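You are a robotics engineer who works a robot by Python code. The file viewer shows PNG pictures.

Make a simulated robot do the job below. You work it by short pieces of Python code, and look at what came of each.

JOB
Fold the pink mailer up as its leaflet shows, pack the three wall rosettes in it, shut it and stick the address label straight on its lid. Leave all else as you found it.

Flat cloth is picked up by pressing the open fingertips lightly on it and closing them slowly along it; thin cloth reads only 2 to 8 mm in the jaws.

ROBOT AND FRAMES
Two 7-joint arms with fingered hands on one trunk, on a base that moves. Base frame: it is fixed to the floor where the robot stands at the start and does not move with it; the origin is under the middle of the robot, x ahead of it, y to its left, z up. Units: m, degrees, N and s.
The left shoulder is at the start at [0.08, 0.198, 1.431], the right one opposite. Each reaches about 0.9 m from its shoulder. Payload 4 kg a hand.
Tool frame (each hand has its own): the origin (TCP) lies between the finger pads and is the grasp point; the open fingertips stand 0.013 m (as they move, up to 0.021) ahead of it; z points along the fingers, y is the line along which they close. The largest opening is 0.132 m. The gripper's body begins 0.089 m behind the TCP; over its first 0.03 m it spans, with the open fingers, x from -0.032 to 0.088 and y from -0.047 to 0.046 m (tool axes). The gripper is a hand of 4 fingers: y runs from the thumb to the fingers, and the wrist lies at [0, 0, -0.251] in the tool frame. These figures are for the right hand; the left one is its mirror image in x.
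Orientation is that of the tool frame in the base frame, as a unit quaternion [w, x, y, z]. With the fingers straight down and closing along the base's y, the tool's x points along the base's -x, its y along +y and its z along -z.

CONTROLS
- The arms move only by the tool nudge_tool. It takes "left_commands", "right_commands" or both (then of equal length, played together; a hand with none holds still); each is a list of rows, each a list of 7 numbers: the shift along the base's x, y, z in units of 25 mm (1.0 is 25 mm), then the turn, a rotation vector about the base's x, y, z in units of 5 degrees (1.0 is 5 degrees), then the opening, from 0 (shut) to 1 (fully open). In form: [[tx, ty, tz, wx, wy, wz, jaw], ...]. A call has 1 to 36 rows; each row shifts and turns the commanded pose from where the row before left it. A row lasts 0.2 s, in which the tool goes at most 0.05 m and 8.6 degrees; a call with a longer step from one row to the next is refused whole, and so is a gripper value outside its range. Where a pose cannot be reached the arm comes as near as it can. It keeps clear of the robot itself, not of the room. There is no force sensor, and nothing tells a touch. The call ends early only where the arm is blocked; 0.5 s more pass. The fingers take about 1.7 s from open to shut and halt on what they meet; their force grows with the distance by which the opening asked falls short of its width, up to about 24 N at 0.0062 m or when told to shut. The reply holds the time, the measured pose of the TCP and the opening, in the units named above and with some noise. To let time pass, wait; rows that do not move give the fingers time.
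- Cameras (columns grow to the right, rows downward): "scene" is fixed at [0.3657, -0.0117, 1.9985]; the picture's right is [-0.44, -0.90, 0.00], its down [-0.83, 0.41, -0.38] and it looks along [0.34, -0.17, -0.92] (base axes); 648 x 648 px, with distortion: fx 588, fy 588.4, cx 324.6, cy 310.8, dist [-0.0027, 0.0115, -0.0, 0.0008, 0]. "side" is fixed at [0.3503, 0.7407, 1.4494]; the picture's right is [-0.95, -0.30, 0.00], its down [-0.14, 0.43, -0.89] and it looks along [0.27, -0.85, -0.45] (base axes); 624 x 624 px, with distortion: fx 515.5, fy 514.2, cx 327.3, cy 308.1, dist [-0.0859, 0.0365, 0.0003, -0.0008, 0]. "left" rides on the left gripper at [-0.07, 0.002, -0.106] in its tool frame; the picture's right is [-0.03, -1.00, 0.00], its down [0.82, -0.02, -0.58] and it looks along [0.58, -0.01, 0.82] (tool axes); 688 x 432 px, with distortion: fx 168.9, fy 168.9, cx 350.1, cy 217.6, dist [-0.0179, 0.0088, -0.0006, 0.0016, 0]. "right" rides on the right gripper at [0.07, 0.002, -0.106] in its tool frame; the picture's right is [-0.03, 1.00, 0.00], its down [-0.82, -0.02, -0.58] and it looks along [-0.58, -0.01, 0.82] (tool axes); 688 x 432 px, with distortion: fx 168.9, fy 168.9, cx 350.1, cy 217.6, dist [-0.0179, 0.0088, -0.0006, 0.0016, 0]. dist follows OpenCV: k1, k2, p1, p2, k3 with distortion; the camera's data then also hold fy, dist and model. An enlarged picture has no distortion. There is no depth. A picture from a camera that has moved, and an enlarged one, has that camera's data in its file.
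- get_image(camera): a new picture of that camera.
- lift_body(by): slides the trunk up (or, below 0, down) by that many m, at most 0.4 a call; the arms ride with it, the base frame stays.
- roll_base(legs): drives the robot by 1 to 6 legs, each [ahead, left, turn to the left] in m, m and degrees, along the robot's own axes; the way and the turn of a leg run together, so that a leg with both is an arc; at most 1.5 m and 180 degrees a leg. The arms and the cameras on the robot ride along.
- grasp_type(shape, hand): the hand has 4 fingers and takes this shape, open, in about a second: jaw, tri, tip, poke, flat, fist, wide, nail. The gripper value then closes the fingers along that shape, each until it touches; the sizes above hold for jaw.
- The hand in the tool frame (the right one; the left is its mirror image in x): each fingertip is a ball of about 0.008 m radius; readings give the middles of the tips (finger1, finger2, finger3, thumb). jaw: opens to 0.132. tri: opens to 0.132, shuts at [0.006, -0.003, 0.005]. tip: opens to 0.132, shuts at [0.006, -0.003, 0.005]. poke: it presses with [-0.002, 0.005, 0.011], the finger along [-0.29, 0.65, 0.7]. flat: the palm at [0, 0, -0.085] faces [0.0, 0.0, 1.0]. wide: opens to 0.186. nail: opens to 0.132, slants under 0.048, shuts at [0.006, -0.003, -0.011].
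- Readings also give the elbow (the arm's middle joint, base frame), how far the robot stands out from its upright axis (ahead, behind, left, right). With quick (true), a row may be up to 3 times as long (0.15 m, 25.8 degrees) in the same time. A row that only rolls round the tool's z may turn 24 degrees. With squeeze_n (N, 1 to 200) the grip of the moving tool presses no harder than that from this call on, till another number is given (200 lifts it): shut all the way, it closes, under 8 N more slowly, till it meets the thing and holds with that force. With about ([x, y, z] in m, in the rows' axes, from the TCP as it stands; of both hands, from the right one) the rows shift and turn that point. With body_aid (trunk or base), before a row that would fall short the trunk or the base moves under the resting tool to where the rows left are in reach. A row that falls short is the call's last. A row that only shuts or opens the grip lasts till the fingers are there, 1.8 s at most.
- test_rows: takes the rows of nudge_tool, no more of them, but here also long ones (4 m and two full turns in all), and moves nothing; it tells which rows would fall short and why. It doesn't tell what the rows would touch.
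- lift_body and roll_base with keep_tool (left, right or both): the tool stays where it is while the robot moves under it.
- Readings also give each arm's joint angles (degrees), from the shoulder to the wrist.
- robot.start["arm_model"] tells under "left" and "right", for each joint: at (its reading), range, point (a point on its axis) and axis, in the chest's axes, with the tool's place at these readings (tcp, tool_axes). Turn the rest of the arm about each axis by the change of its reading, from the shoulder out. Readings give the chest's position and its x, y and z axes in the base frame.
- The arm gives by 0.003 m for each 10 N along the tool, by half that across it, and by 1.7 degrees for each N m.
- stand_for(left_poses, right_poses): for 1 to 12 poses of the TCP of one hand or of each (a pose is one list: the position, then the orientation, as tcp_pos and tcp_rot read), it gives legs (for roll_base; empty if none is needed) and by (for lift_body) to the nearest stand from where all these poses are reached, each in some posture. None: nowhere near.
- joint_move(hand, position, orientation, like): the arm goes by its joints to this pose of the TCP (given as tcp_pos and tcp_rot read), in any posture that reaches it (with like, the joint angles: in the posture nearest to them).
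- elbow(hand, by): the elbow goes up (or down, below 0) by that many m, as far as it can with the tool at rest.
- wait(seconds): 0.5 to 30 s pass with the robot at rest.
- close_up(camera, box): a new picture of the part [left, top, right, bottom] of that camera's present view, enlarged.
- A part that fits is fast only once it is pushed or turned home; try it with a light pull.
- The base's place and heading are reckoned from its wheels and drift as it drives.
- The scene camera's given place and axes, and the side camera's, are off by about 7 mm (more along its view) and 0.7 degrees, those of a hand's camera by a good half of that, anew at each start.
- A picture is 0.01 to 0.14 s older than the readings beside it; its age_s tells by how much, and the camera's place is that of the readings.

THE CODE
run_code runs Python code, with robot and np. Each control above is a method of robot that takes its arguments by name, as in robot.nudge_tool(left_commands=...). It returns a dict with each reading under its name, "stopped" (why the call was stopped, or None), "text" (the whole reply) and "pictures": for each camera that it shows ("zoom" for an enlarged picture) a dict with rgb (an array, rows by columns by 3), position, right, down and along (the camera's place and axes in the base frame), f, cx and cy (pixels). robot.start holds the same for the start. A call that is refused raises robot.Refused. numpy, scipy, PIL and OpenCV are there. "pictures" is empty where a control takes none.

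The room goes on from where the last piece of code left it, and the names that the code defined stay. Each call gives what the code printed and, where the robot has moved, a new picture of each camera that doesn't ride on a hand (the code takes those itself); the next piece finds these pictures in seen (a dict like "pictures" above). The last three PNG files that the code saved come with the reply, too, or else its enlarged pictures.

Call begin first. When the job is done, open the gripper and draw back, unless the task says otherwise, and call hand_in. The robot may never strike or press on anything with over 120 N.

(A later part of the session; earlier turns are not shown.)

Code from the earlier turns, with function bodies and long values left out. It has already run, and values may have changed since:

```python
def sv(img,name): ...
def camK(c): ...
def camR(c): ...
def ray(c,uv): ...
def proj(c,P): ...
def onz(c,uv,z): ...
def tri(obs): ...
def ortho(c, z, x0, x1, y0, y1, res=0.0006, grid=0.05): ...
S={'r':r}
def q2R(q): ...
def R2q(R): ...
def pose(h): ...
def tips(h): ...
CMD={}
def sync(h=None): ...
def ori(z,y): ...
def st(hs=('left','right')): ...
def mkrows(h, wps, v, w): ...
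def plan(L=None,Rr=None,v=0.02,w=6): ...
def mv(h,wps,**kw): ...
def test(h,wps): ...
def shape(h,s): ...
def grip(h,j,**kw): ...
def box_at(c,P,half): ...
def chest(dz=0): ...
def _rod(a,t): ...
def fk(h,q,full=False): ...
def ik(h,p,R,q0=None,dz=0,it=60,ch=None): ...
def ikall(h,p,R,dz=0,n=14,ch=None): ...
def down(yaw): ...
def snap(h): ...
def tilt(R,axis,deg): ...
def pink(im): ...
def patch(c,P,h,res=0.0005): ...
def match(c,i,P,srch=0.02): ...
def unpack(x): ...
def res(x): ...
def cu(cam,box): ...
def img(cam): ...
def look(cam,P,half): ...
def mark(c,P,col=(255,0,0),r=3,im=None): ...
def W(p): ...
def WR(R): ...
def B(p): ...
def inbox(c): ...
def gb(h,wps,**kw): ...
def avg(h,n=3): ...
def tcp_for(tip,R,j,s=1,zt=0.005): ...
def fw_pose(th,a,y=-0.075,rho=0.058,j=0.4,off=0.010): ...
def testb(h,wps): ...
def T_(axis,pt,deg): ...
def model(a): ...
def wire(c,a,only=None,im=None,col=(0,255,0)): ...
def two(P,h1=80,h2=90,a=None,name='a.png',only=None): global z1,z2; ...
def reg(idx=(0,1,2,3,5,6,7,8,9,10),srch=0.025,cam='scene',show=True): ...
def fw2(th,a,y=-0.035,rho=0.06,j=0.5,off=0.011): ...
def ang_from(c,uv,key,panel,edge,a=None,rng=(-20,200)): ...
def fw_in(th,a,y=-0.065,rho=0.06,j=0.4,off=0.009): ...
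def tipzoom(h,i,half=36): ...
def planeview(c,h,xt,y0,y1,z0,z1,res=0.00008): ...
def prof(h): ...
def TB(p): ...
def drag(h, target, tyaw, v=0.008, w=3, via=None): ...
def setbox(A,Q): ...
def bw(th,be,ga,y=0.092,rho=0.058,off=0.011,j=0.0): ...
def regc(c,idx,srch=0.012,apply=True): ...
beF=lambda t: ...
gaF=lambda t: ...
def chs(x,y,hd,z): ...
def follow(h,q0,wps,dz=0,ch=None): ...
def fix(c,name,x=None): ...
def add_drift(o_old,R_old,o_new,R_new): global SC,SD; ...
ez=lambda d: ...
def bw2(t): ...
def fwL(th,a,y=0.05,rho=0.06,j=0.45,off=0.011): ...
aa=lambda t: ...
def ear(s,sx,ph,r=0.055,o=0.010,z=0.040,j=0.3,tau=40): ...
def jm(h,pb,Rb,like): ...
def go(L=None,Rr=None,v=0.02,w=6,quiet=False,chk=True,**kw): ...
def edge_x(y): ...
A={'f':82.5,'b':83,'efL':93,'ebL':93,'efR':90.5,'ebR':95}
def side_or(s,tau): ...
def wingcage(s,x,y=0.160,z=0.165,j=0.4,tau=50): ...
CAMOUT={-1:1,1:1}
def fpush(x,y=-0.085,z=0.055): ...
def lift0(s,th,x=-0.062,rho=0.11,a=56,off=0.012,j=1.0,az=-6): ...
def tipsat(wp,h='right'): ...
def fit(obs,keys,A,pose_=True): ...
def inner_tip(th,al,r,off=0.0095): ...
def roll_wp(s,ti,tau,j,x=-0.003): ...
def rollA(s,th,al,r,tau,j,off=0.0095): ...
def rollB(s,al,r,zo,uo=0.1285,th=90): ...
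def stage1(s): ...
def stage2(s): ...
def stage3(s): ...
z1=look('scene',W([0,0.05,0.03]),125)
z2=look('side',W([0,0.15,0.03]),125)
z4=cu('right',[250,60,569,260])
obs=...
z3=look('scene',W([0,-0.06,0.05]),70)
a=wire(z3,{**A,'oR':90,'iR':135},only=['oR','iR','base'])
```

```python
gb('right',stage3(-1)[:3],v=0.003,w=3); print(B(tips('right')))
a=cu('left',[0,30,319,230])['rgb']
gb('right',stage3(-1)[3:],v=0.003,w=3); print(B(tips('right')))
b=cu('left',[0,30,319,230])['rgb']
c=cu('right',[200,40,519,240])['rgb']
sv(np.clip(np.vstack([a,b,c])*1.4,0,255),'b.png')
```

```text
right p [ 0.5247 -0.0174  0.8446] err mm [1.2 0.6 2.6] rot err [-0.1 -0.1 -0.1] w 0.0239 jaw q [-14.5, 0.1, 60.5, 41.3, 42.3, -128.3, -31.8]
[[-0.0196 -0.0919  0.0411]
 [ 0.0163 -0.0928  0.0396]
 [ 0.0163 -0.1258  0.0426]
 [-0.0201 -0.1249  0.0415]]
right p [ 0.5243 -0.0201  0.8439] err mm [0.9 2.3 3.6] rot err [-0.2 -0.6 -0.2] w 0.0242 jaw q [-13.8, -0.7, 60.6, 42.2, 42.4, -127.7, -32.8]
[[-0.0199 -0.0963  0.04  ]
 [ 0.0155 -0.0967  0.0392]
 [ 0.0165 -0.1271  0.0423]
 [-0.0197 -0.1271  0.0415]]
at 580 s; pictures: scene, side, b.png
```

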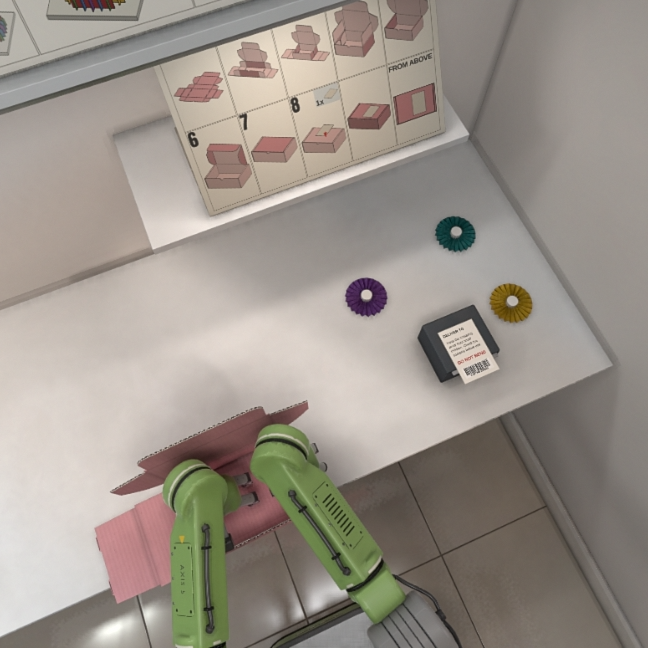

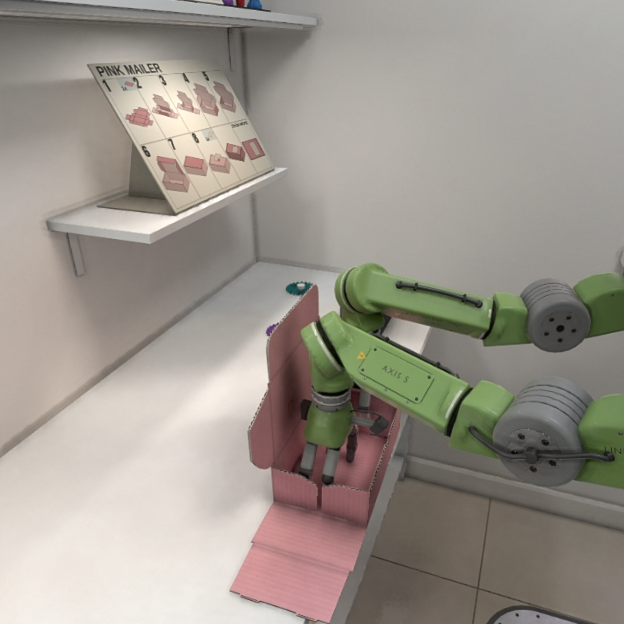

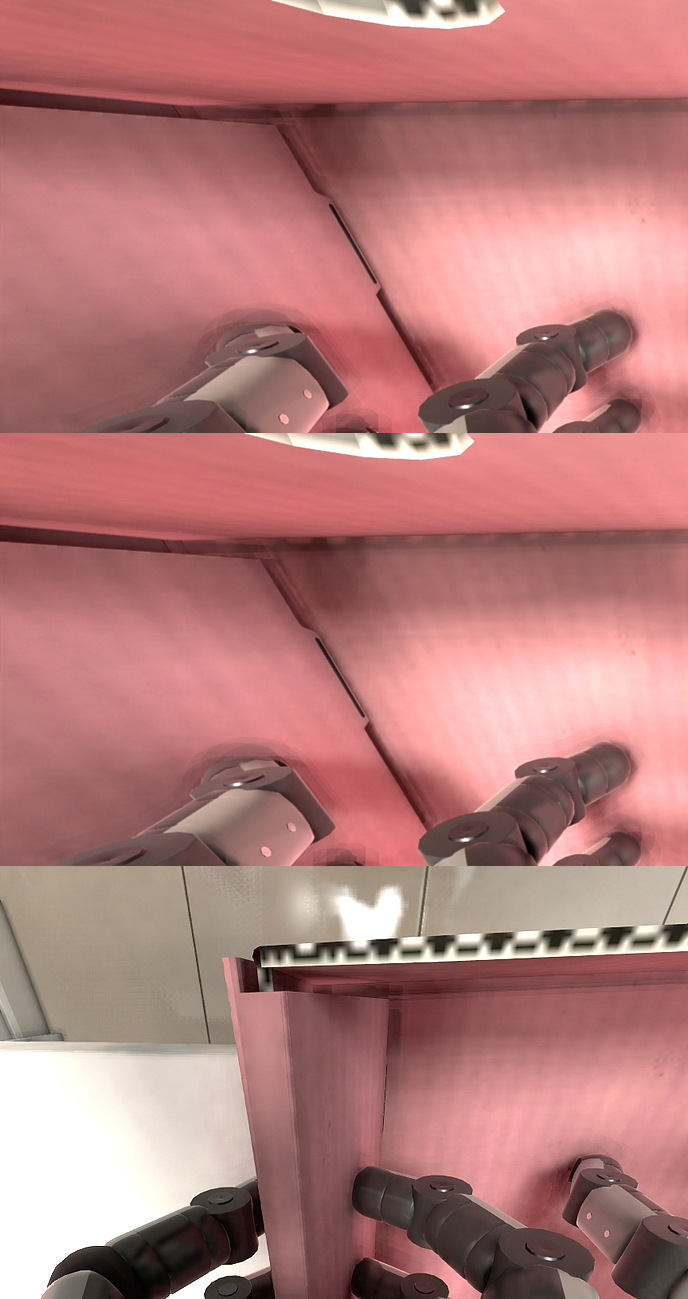

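```python
p=B(CMD['right'][0]); gb('right',[(p+[0,0.001,0.0045],None,None)],v=0.002)
grip('right',0.0); print(B(tips('right'))); S['r']=robot.wait(seconds=1); st()
b=cu('left',[0,30,319,230])['rgb']; c=cu('right',[200,40,519,240])['rgb']
sv(np.clip(np.vstack([b,c])*1.4,0,255),'b.png')
```

```text
right p [ 0.5231 -0.0229  0.8437] err mm [-0.3 -1.5 -1.1] rot err [-0.4 -0.3 -0.3] w 0.0171 jaw q [-14.0, -1.0, 60.9, 42.0, 42.4, -128.1, -32.3]
right p [ 0.5231 -0.0226  0.8439] err mm [-0.3 -1.2 -0.9] rot err [-0.4 -0.3 -0.2] w 0.0157 jaw q [-14.0, -0.9, 60.9, 42.0, 42.4, -128.2, -32.3]
[[-0.0214 -0.1057  0.0414]
 [ 0.0151 -0.1068  0.0411]
 [ 0.015  -0.1242  0.0422]
 [-0.0216 -0.1256  0.0425]]
left p [0.539  0.1267 0.8181] err mm [ 1.3 -1.7  9.1] rot err [-0.2 -0.5 -0.1] w 0.0792 jaw q [-17.7, 3.7, 56.4, 36.9, 40.2, -118.9, -32.5]
right p [ 0.5225 -0.0227  0.8434] err mm [-0.9 -1.3 -1.4] rot err [-0.3 -0.3 -0.2] w 0.0157 jaw q [-14.0, -0.9, 60.9, 42.0, 42.4, -128.1, -32.3]
at 583 s; pictures: scene, side, b.png
```

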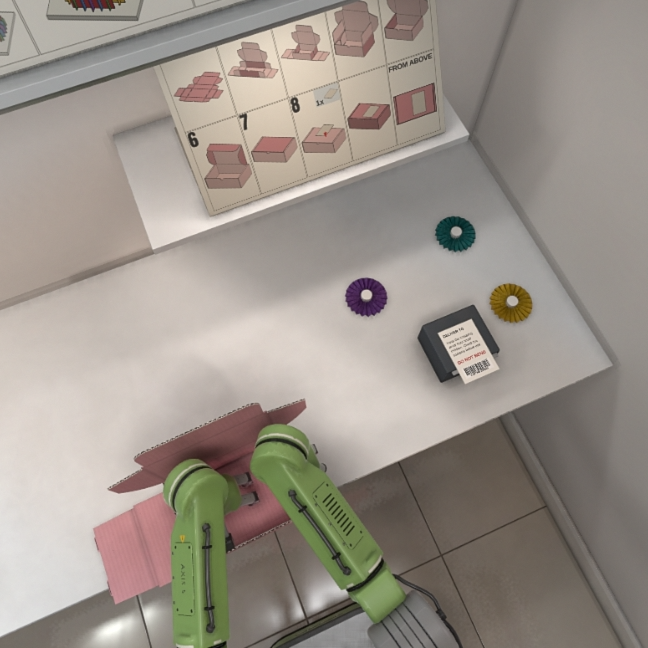

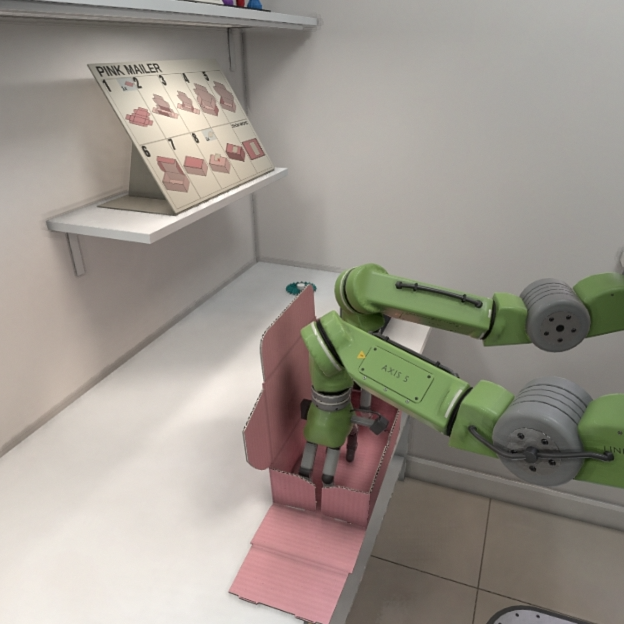

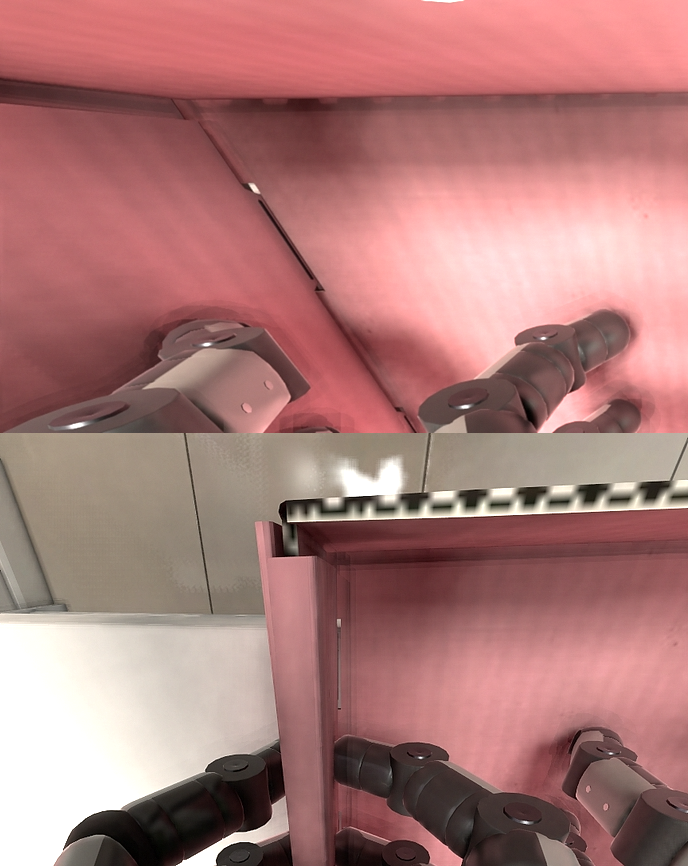

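```python
grip('right',0.15); grip('right',0.28); S['r']=robot.wait(seconds=1)
b=cu('left',[0,30,319,230])['rgb']; c=cu('right',[200,40,519,240])['rgb']
sv(np.clip(np.vstack([b,c])*1.4,0,255),'b.png')
```

```text
right p [ 0.5225 -0.0227  0.8438] err mm [-0.9 -1.3 -1. ] rot err [-0.4 -0.3 -0.2] w 0.0182 jaw q [-14.0, -0.9, 60.9, 42.0, 42.4, -128.2, -32.3]
right p [ 0.5223 -0.0224  0.8437] err mm [-1.1 -1.  -1.1] rot err [-0.4 -0.3 -0.2] w 0.0374 jaw q [-14.1, -1.0, 61.0, 42.0, 42.4, -128.2, -32.3]
at 586 s; pictures: scene, side, b.png
```

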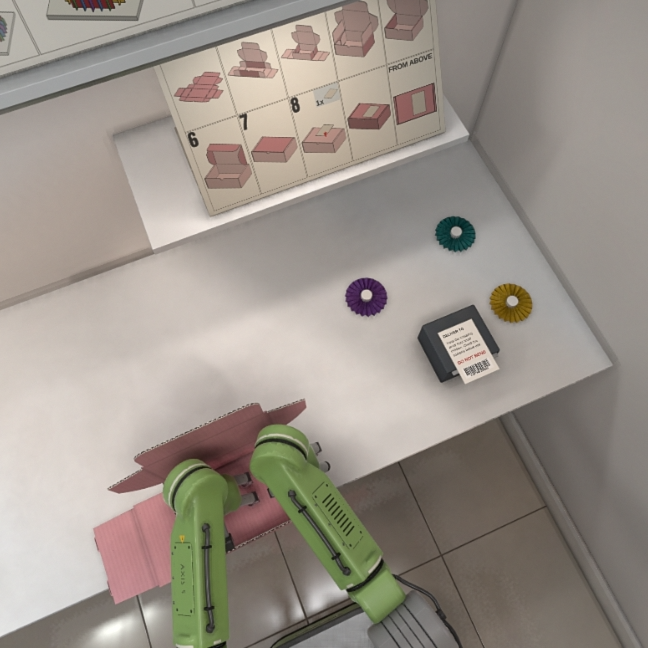

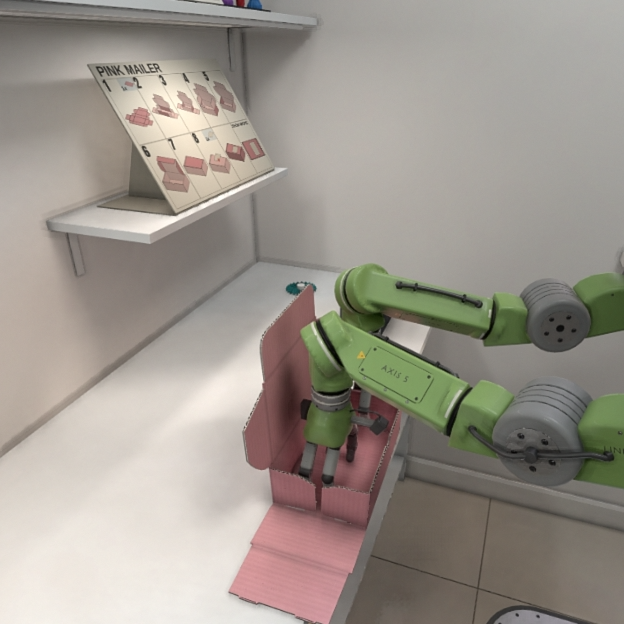

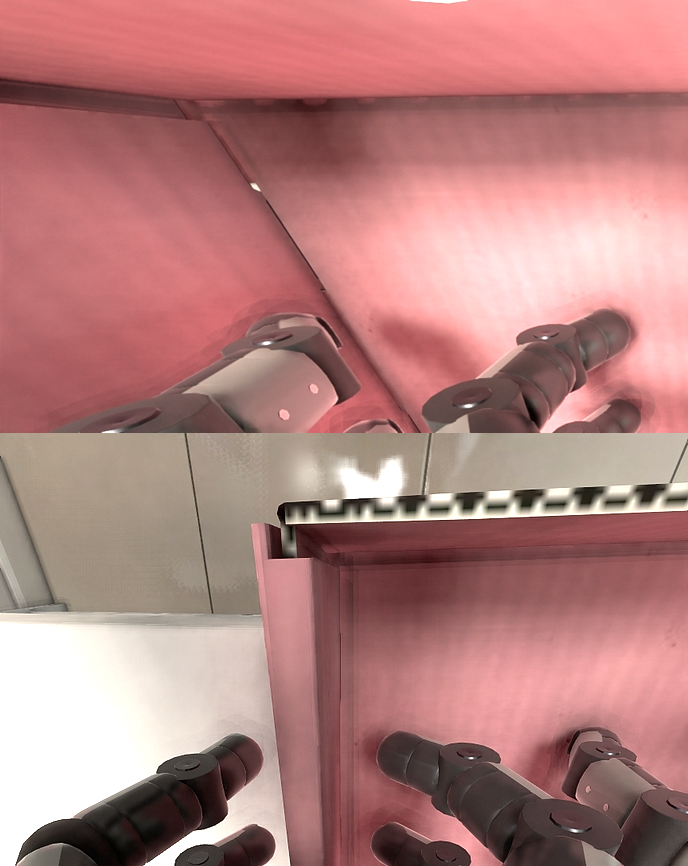

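```python
gb('right',[([-0.005,-0.115,0.115],None),([-0.01,-0.20,0.14],side_or(-1,10),0.6)],v=0.012)
gb('left',[([0.005,0.035,0.06],None),([-0.005,0.035,0.115],None),([-0.025,0.22,0.14],down(180),0.6)],v=0.012)
z1=look('scene',W([0,0.03,0.05]),135); z2=look('side',W([0,0.05,0.05]),135)
sv(np.hstack([z1['rgb'],np.vstack([z2['rgb'],np.zeros((24,624,3),np.uint8)])]),'a.png')
cl_=img('left'); cr_=img('right'); sv(np.vstack([cl_['rgb'],cr_['rgb']]),'b.png')
```

```text
right p [ 0.5135 -0.107   0.9396] err mm [-0.2 -0.3 -0.4] rot err [-0.2 -0.2 -0.1] w 0.0774 jaw q [3.7, -6.3, 80.4, 37.1, 68.2, -145.1, -33.6]
left p [0.513  0.3117 0.9481] err mm [ 0.9 -1.9  8.1] rot err [-0.  -0.6 -0.3] w 0.0794 jaw q [4.9, -15.3, 89.8, 38.4, 59.3, -146.8, -34.3]
at 595 s; pictures: scene, side, a.png, b.png
```

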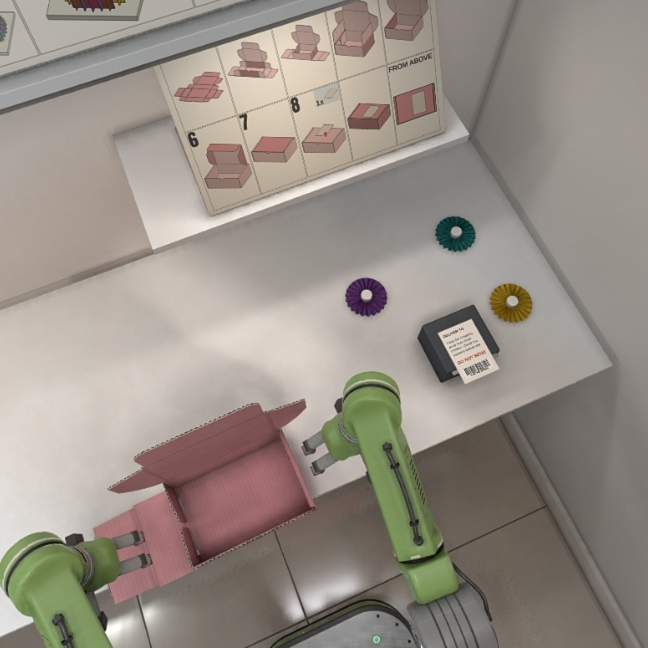

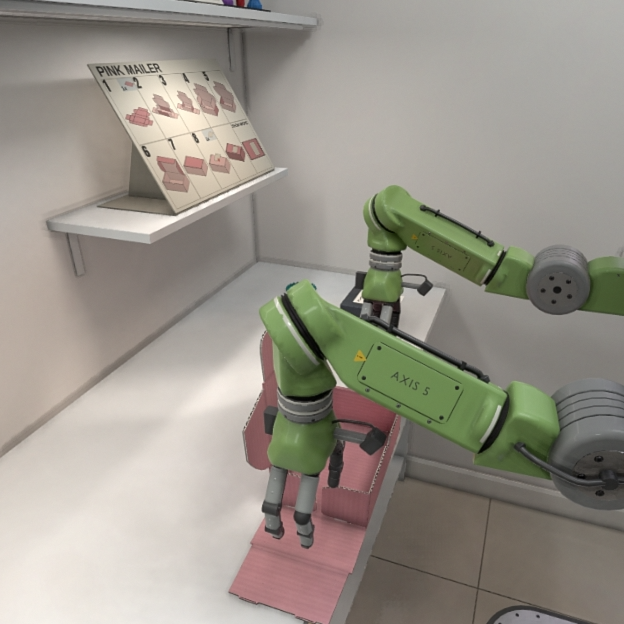

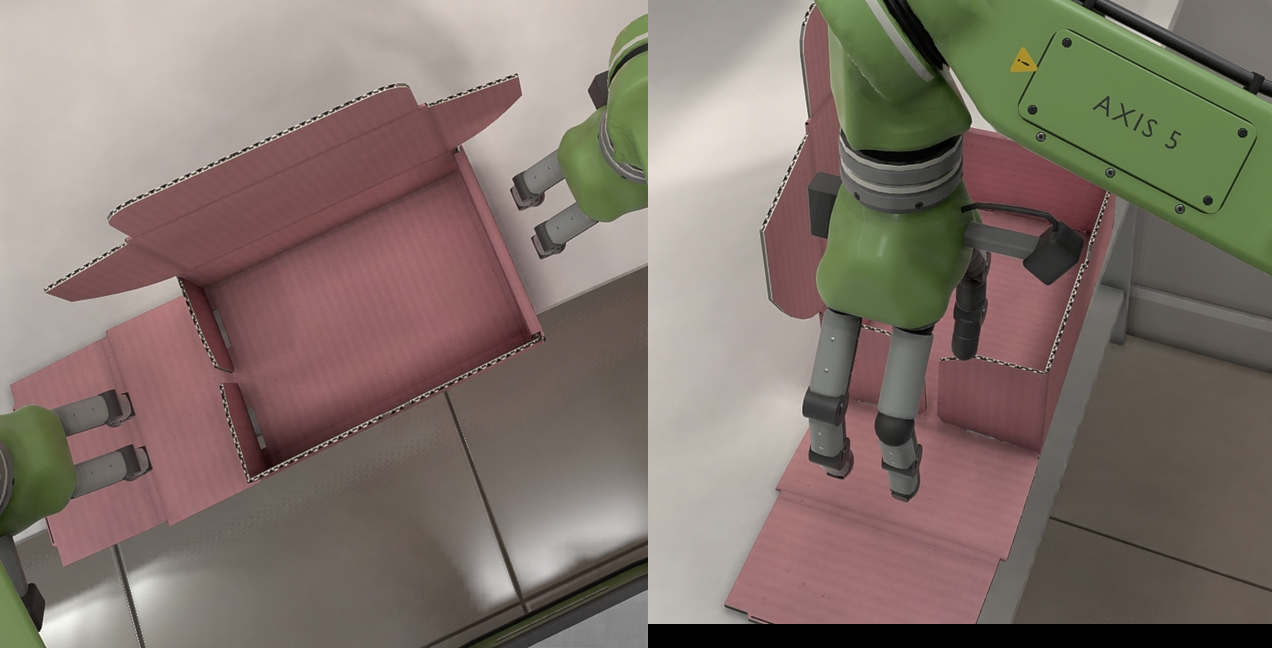

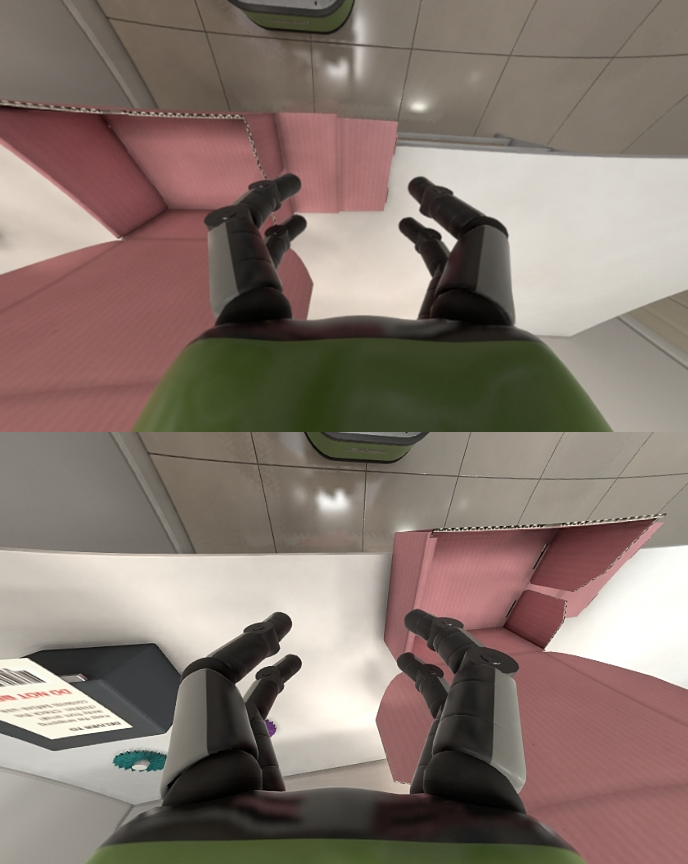

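```python
sync()
A.update(oR=89,iR=180)
obs=[(z1,'iL',2,(11,385)),(z1,'iL',1,(63,565)),(z1,'oL',2,(107,331)),(z1,'oL',1,(170,524)),(z2,'iL',2,(77,605)),(z2,'oL',2,(128,489)),(z2,'oL',1,(359,560)),
(z1,'b',2,(181,279)),(z1,'b',1,(457,148)),(z1,'f',2,(250,479)),(z1,'f',1,(540,335)),(z1,'wL',5,(46,292)),(z1,'wR',5,(518,77)),(z2,'wL',5,(116,231)),(z2,'f',2,(397,370)),
(z1,'efL',3,(224,384)),(z1,'ebL',3,(219,368))]
fit(obs,['f','b','l','efL','ebL'],A)
two([0,0.03,0.05],135,135,A,'a.png')
print([round(edge_x(y),4) for y in (-0.25,0,0.25)])
```

```text
box [0.5301 0.093  0.8   ] -1.55 {'f': 88.0, 'b': 90.3, 'l': -2.5, 'efL': 91.5, 'ebL': 91.3} res [0.9 1.5 1.5 1.3 0.4 1.8 1.9 2.8 1.1 1.1 1.  1.  3.  0.5 0.7 2.1 0.2]
[np.float64(-0.0599), np.float64(-0.0508), np.float64(-0.0416)]
at 595 s; pictures: a.png
```

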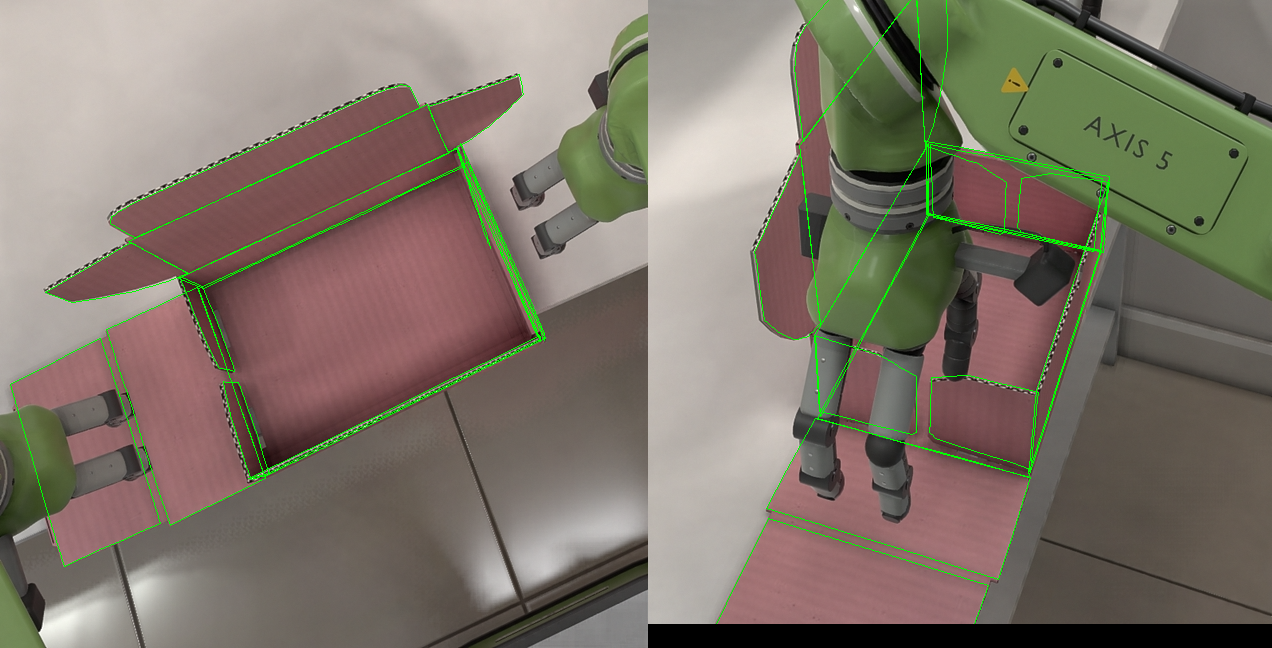

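```python
_go1=go
def go(*a,**k):
    try: return _go1(*a,**k)
    except RuntimeError as e:
        if 'stopped' in str(e): sync()
        raise
gb('right',[([0.0,-0.039,0.12],down(0),0.6),([0.008,-0.039,0.06],None),([0.008,-0.039,0.023],None)],v=0.012)
gb('right',[([0.008,-0.039,0.009],None)],v=0.004); print(B(tips('right')))
CAMOUT[1]=-1
L0=lambda th,**k:lift0(1,th,**{'x':-0.059,**k})
route=[([-0.025,0.19,0.14],tilt(down(230),'y',-3),0.8),([-0.035,0.15,0.14],tilt(down(262),'y',-8),0.8),([-0.065,0.145,0.145],tilt(down(270),'y',-30),1.0),L0(0,x=-0.11,off=-0.07),L0(0,x=-0.102,off=-0.03),L0(0,x=-0.102,off=0.027)]
print(testb('left',route+[L0(0,off=0.027),L0(30),L0(65)])); print(follow('left',S['r']['left_joint angles'],route+[L0(0,off=0.027),L0(30),L0(65)]))
```

```text
right p [0.536  0.0541 0.8216] err mm [-1.   0.3 -1.4] rot err [-0.1 -0.1 -0.1] w 0.0774 jaw q [-20.7, 7.3, 55.1, 34.3, 40.1, -118.9, -31.1]
right p [0.5357 0.055  0.8164] err mm [-1.3  1.2  7.4] rot err [ 0.2 -0.6  0.2] w 0.0786 jaw q [-20.5, 7.8, 53.7, 34.4, 39.4, -117.1, -32.3]
[[-0.0115  0.0088  0.0113]
 [ 0.0239  0.0097  0.0117]
 [ 0.0253 -0.085   0.0113]
 [-0.0114 -0.0858  0.0103]]
every row is in reach
[([1, -19, 93, 37, 52, -138, 13], 0.1), ([-5, -27, 93, 48, 48, -133, 48], 0.3), ([-9, -54, 83, 87, 28, -105, 43], 0.0), ([-4, -61, 53, 111, -8, -57, 26], 0.0), ([-4, -57, 49, 106, -12, -51, 27], 0.0), ([-4, -53, 43, 99, -19, -42, 30], 0.1), ([-2, -45, 45, 92, -16, -44, 28], 0.1), ([-12, -48, 51, 99, -21, -61, 34], 0.0), ([-28, -43, 55, 97, -28, -81, 43], 0.0)]
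at 602 s; pictures: scene, side
```

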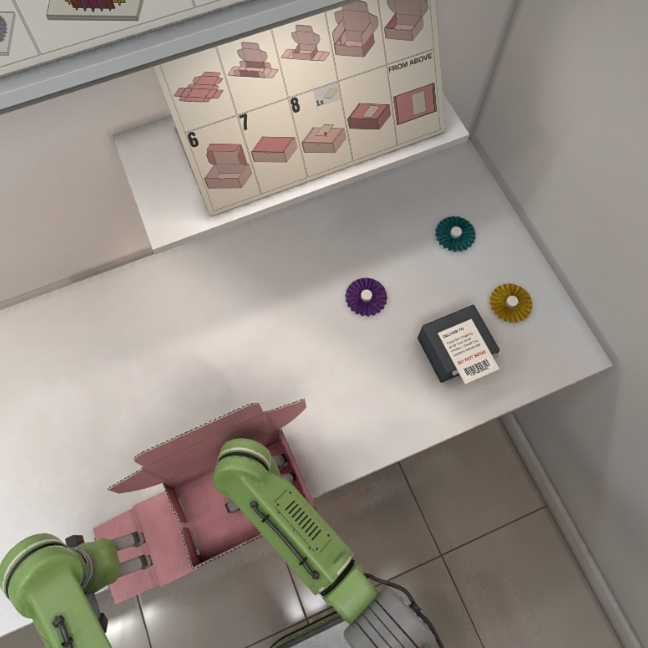

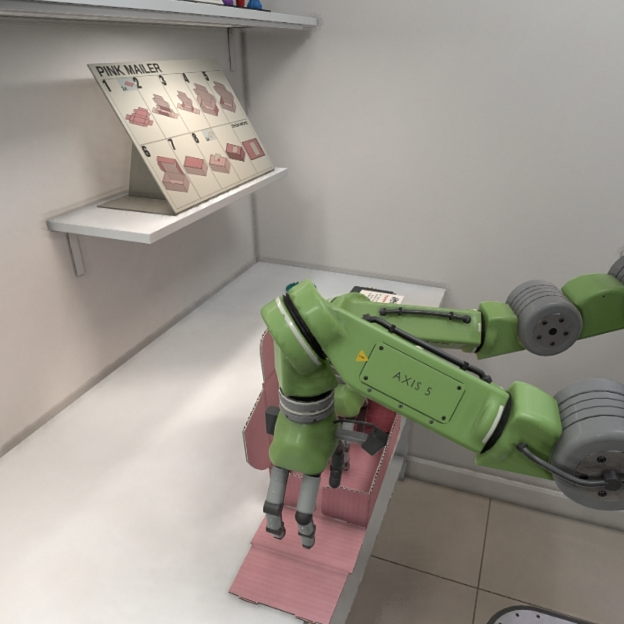

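```python
L0=lambda th,**k:lift0(1,th,**{'x':-0.059,'az':-12,**k})
route=route[:2]+[([-0.065,0.135,0.145],tilt(down(270),'y',-30),1.0),L0(0,x=-0.11,off=-0.07),L0(0,x=-0.105,off=-0.03),L0(0,x=-0.102,off=0.027)]
gb('left',route,v=0.012,w=4)
gb('left',[L0(0,off=0.027)],v=0.006); print(B(tips('left')))
gb('left',[L0(t) for t in range(0,66,5)],v=0.006,w=3); st(['right'])
two([0,0.13,0.05],110,130,{**A,'oL':60,'iL':10},'a.png',only=['oL','iL','base'])
gb('left',[L0(t) for t in (55,45,35,25,15)]+[L0(15,x=-0.105)],v=0.008,w=4)
A.update(oL=32,iL=2)
two([0,0.08,0.05],130,130,A,'b.png')
```

```text
left p [0.4652 0.3332 0.8438] err mm [-2.   0.8  0.4] rot err [-0.4 -0.6 -0.3] w 0.1315 jaw q [-8.8, -53.9, 44.8, 99.6, -28.6, -48.8, 47.1]
left p [0.5102 0.3332 0.844 ] err mm [-0.   2.   0.6] rot err [-0.4 -0.7 -0.4] w 0.1315 jaw q [-6.6, -46.4, 46.5, 92.9, -24.7, -49.3, 42.3]
[[ 0.0215  0.2175  0.0995]
 [ 0.0139  0.2517  0.1075]
 [-0.065   0.2648 -0.0171]
 [-0.058   0.23   -0.0245]]
left p [0.5068 0.2583 0.9641] err mm [-1.4  0.7 -0.4] rot err [-0.5 -0.1 -0.5] w 0.1309 jaw q [-31.1, -42.7, 56.7, 95.5, -32.2, -86.7, 51.6]
right p [0.5372 0.0548 0.8174] err mm [0.2 1.  8.4] rot err [ 0.2 -0.7 -0.2] w 0.0806 jaw q [-20.5, 7.0, 59.4, 30.0, 39.6, -117.7, -31.7]
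left p [0.4621 0.3281 0.8873] err mm [-2.   1.1 -0.4] rot err [-0.4 -0.4 -0.4] w 0.1313 jaw q [-13.6, -56.5, 48.2, 105.1, -28.2, -59.0, 47.7]
at 626 s; pictures: scene, side, a.png, b.png
```

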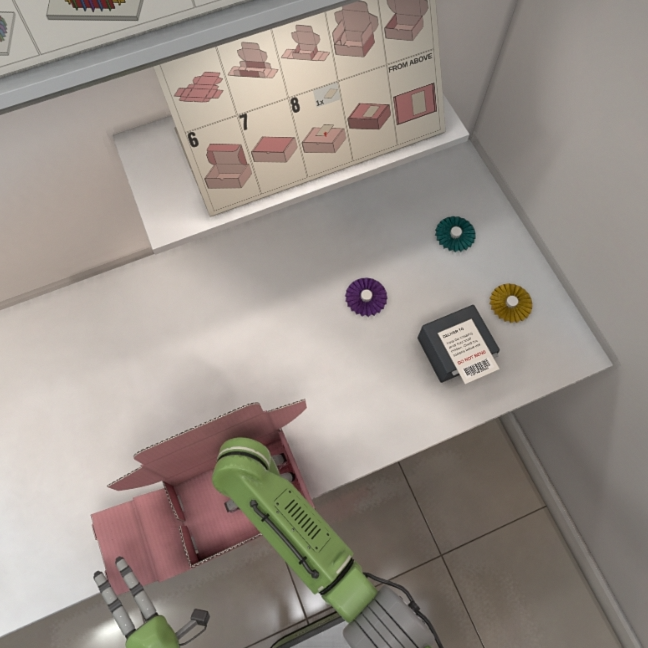

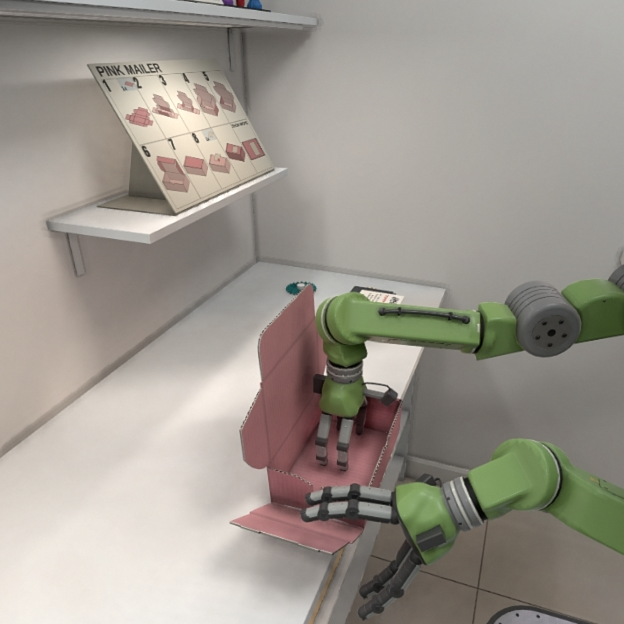

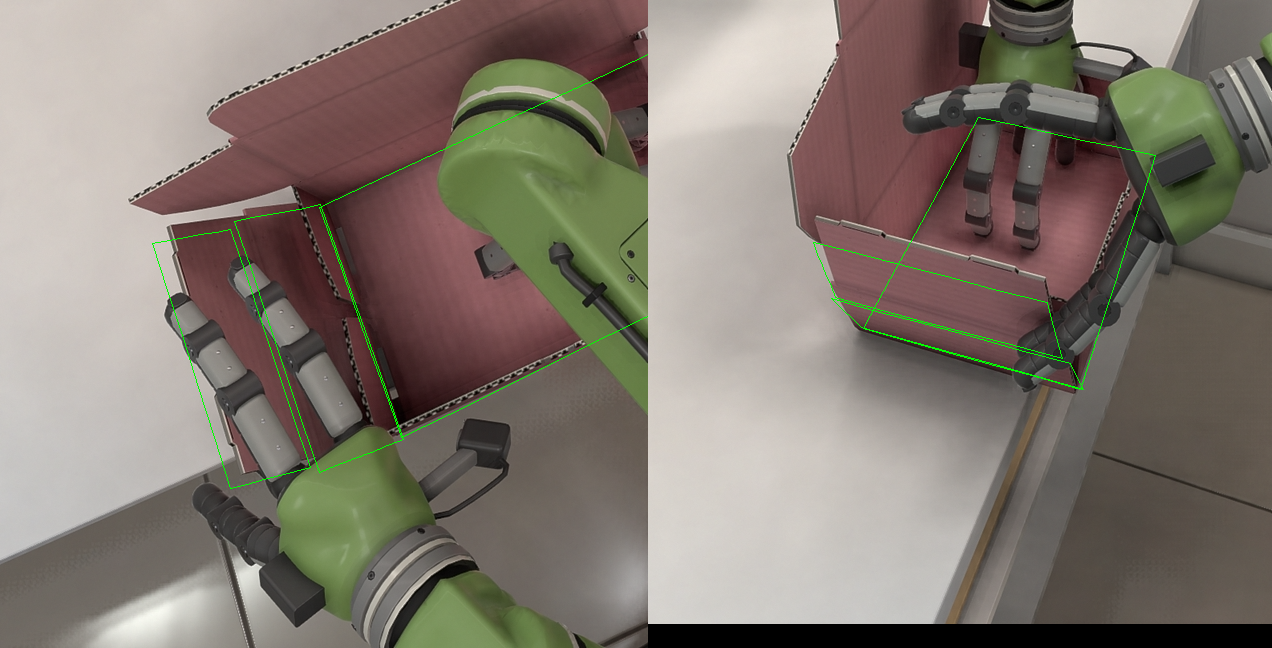

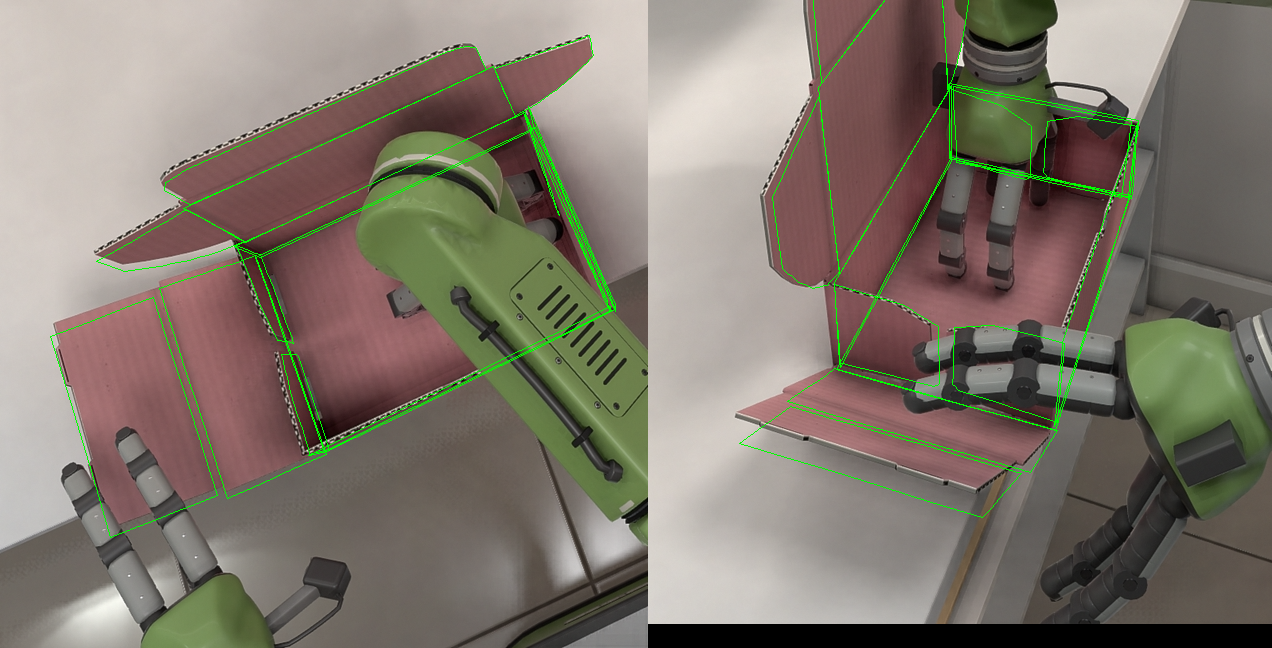

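```python
obs=[(z1,'iL',2,(54,323)),(z1,'oL',2,(160,281)),(z2,'iL',2,(88,415)),(z2,'iL',1,(328,489)),(z2,'oL',2,(135,385)),
(z1,'b',2,(235,243)),(z1,'b',1,(525,110)),(z1,'f',2,(305,452)),(z1,'f',1,(612,303)),(z1,'wL',5,(96,252)),(z1,'wR',5,(589,37)),(z2,'wL',5,(115,192)),(z2,'b',2,(178,283))]
fit(obs,['f','b','l','oL','iL'],A)
print(B(tips('right')))
pre=roll_wp(1,np.array([0.283,0.085]),60,0.15)
route=[(B(CMD['left'][0])+[-0.005,-0.02,0.08],None,1.0),([-0.07,0.17,0.165],tilt(down(265),'y',-30),0.3),([-0.025,0.19,0.155],tilt(down(250),'y',-5),0.15),([-0.005,0.27,0.155],tilt(down(200),'x',-10),0.15),([-0.003,0.31,0.13],side_or(1,45),0.15),pre]
print(testb('left',route+stage1(1)+stage2(1)+stage3(1)))
two([0,0.08,0.05],130,130,A,'b.png')
```

```text
box [0.5331 0.0932 0.8   ] -2.19 {'f': 87.4, 'b': 90.4, 'l': -3.1, 'oL': 37.9, 'iL': -0.1} res [0.6 2.6 0.2 0.7 1.1 2.  0.2 1.  4.9 1.2 4.2 2.7 4.1]
[[-0.0128  0.0102  0.0128]
 [ 0.0229  0.0108  0.0121]
 [ 0.0246 -0.0842  0.0123]
 [-0.0123 -0.0857  0.0112]]
every row is in reach
at 626 s; pictures: scene, side, b.png
```

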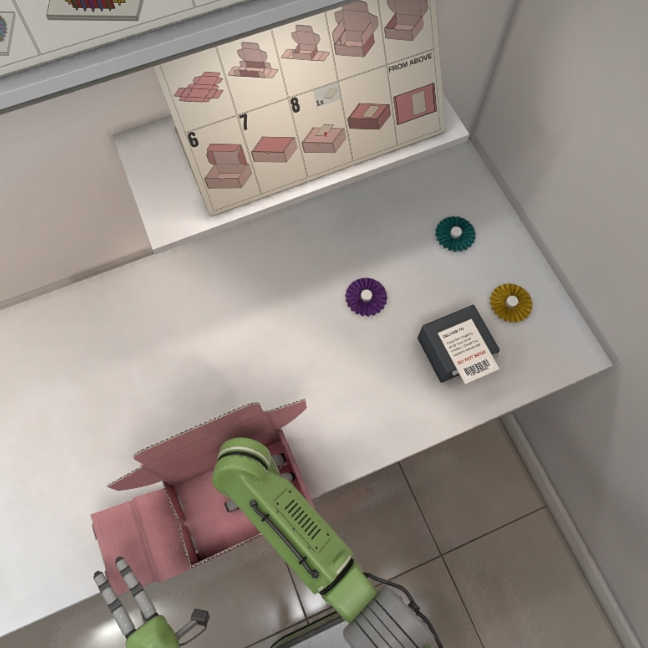

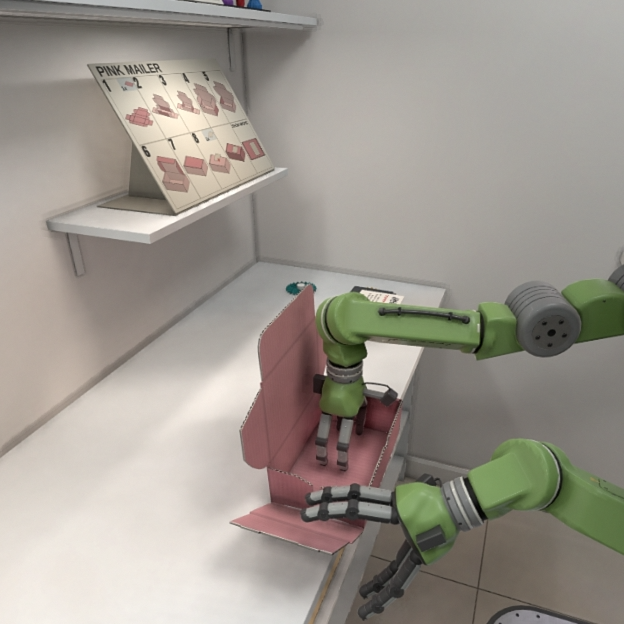

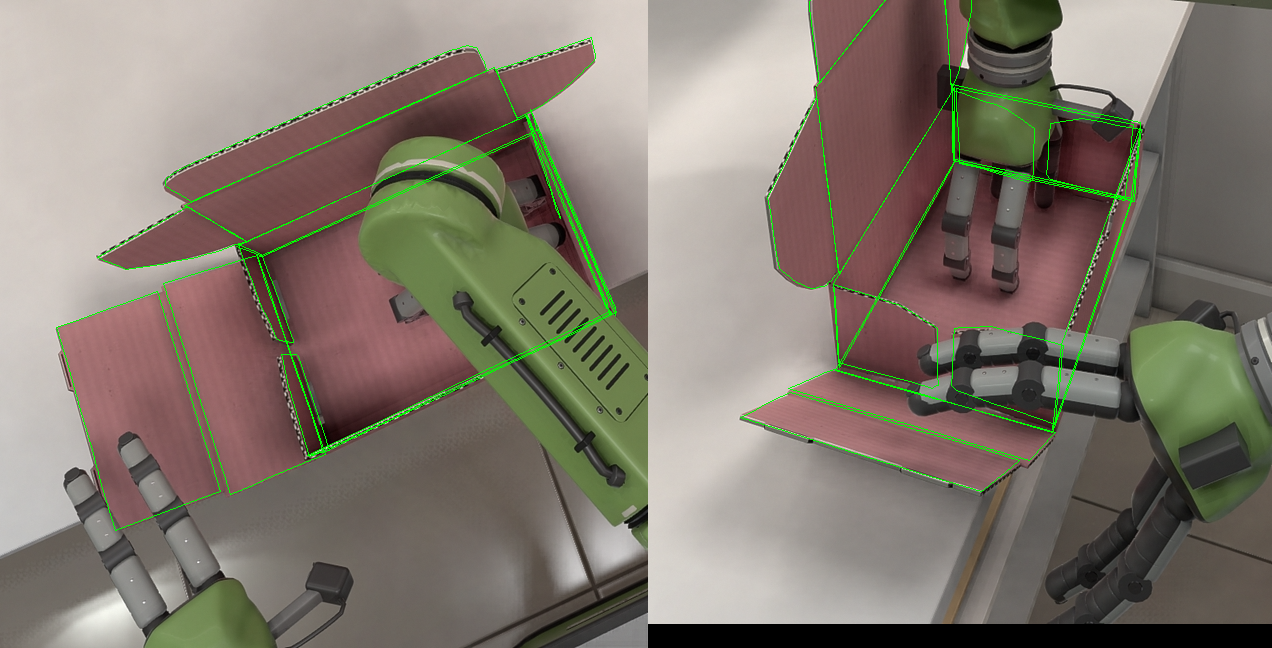

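```python
gb('right',[([0.007,-0.038,0.024],down(0),0.6)],v=0.005,quiet=True); grip('right',0.48,quiet=True)
gb('right',[([0.007,-0.043,0.024],None),([0.007,-0.043,0.009],None)],v=0.004); print(B(tips('right')))
gb('left',route[:3],v=0.012,w=4)
gb('left',route[3:],v=0.012,w=5)
gb('left',stage1(1)[1:]+stage2(1)[:4],v=0.004,w=3); st(['right']); print(B(tips('left')))
z1=look('scene',W([0,0.03,0.06]),100); sv(wire(z1,{**A,'oL':91,'iL':87},only=['oL','iL','f','b','oR']),'a.png')
sv(np.vstack([wire(img('right'),{**A,'oL':91,'iL':87},only=['oL','iL']),wire(img('left'),{**A,'oL':91,'iL':87},only=['oL','iL'])]),'b.png')
```

```text
right p [0.5386 0.0493 0.8174] err mm [ 0.2 -0.7  8.4] rot err [ 0.2 -0.3  0.1] w 0.0628 jaw q [-20.0, 7.0, 59.5, 29.6, 39.7, -117.8, -31.8]
[[-0.0111 -0.0045  0.0125]
 [ 0.0251 -0.0039  0.0128]
 [ 0.0251 -0.084   0.0118]
 [-0.0104 -0.0826  0.0131]]
left p [0.5156 0.2851 0.9542] err mm [ 0.2  1.1 -0.8] rot err [-0.5 -0.3  0.5] w 0.0181 jaw q [1.4, -19.4, 95.5, 39.1, 55.7, -141.6, 35.9]
left p [0.5417 0.391  0.8728] err mm [ 0.3  2.1 -0.1] rot err [-0.1  0.7 -0.3] w 0.0192 jaw q [36.7, 36.8, 29.7, 10.7, 109.8, -148.1, -60.2]
left p [0.5348 0.1876 0.88  ] err mm [ 1.1 -0.1  0.2] rot err [-0.6  0.1  0.2] w 0.0658 jaw q [2.9, -6.8, 73.9, 36.1, 73.0, -128.6, -39.1]
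right p [0.5386 0.05   0.8177] err mm [0.2 0.  8.7] rot err [-0.1 -0.5  0. ] w 0.0628 jaw q [-20.0, 7.0, 59.9, 29.6, 39.7, -118.3, -31.5]
[[-0.0204  0.0555  0.094 ]
 [ 0.0165  0.056   0.0934]
 [ 0.0157  0.1299  0.057 ]
 [-0.0196  0.129   0.0574]]
at 655 s; pictures: scene, side, a.png, b.png
```

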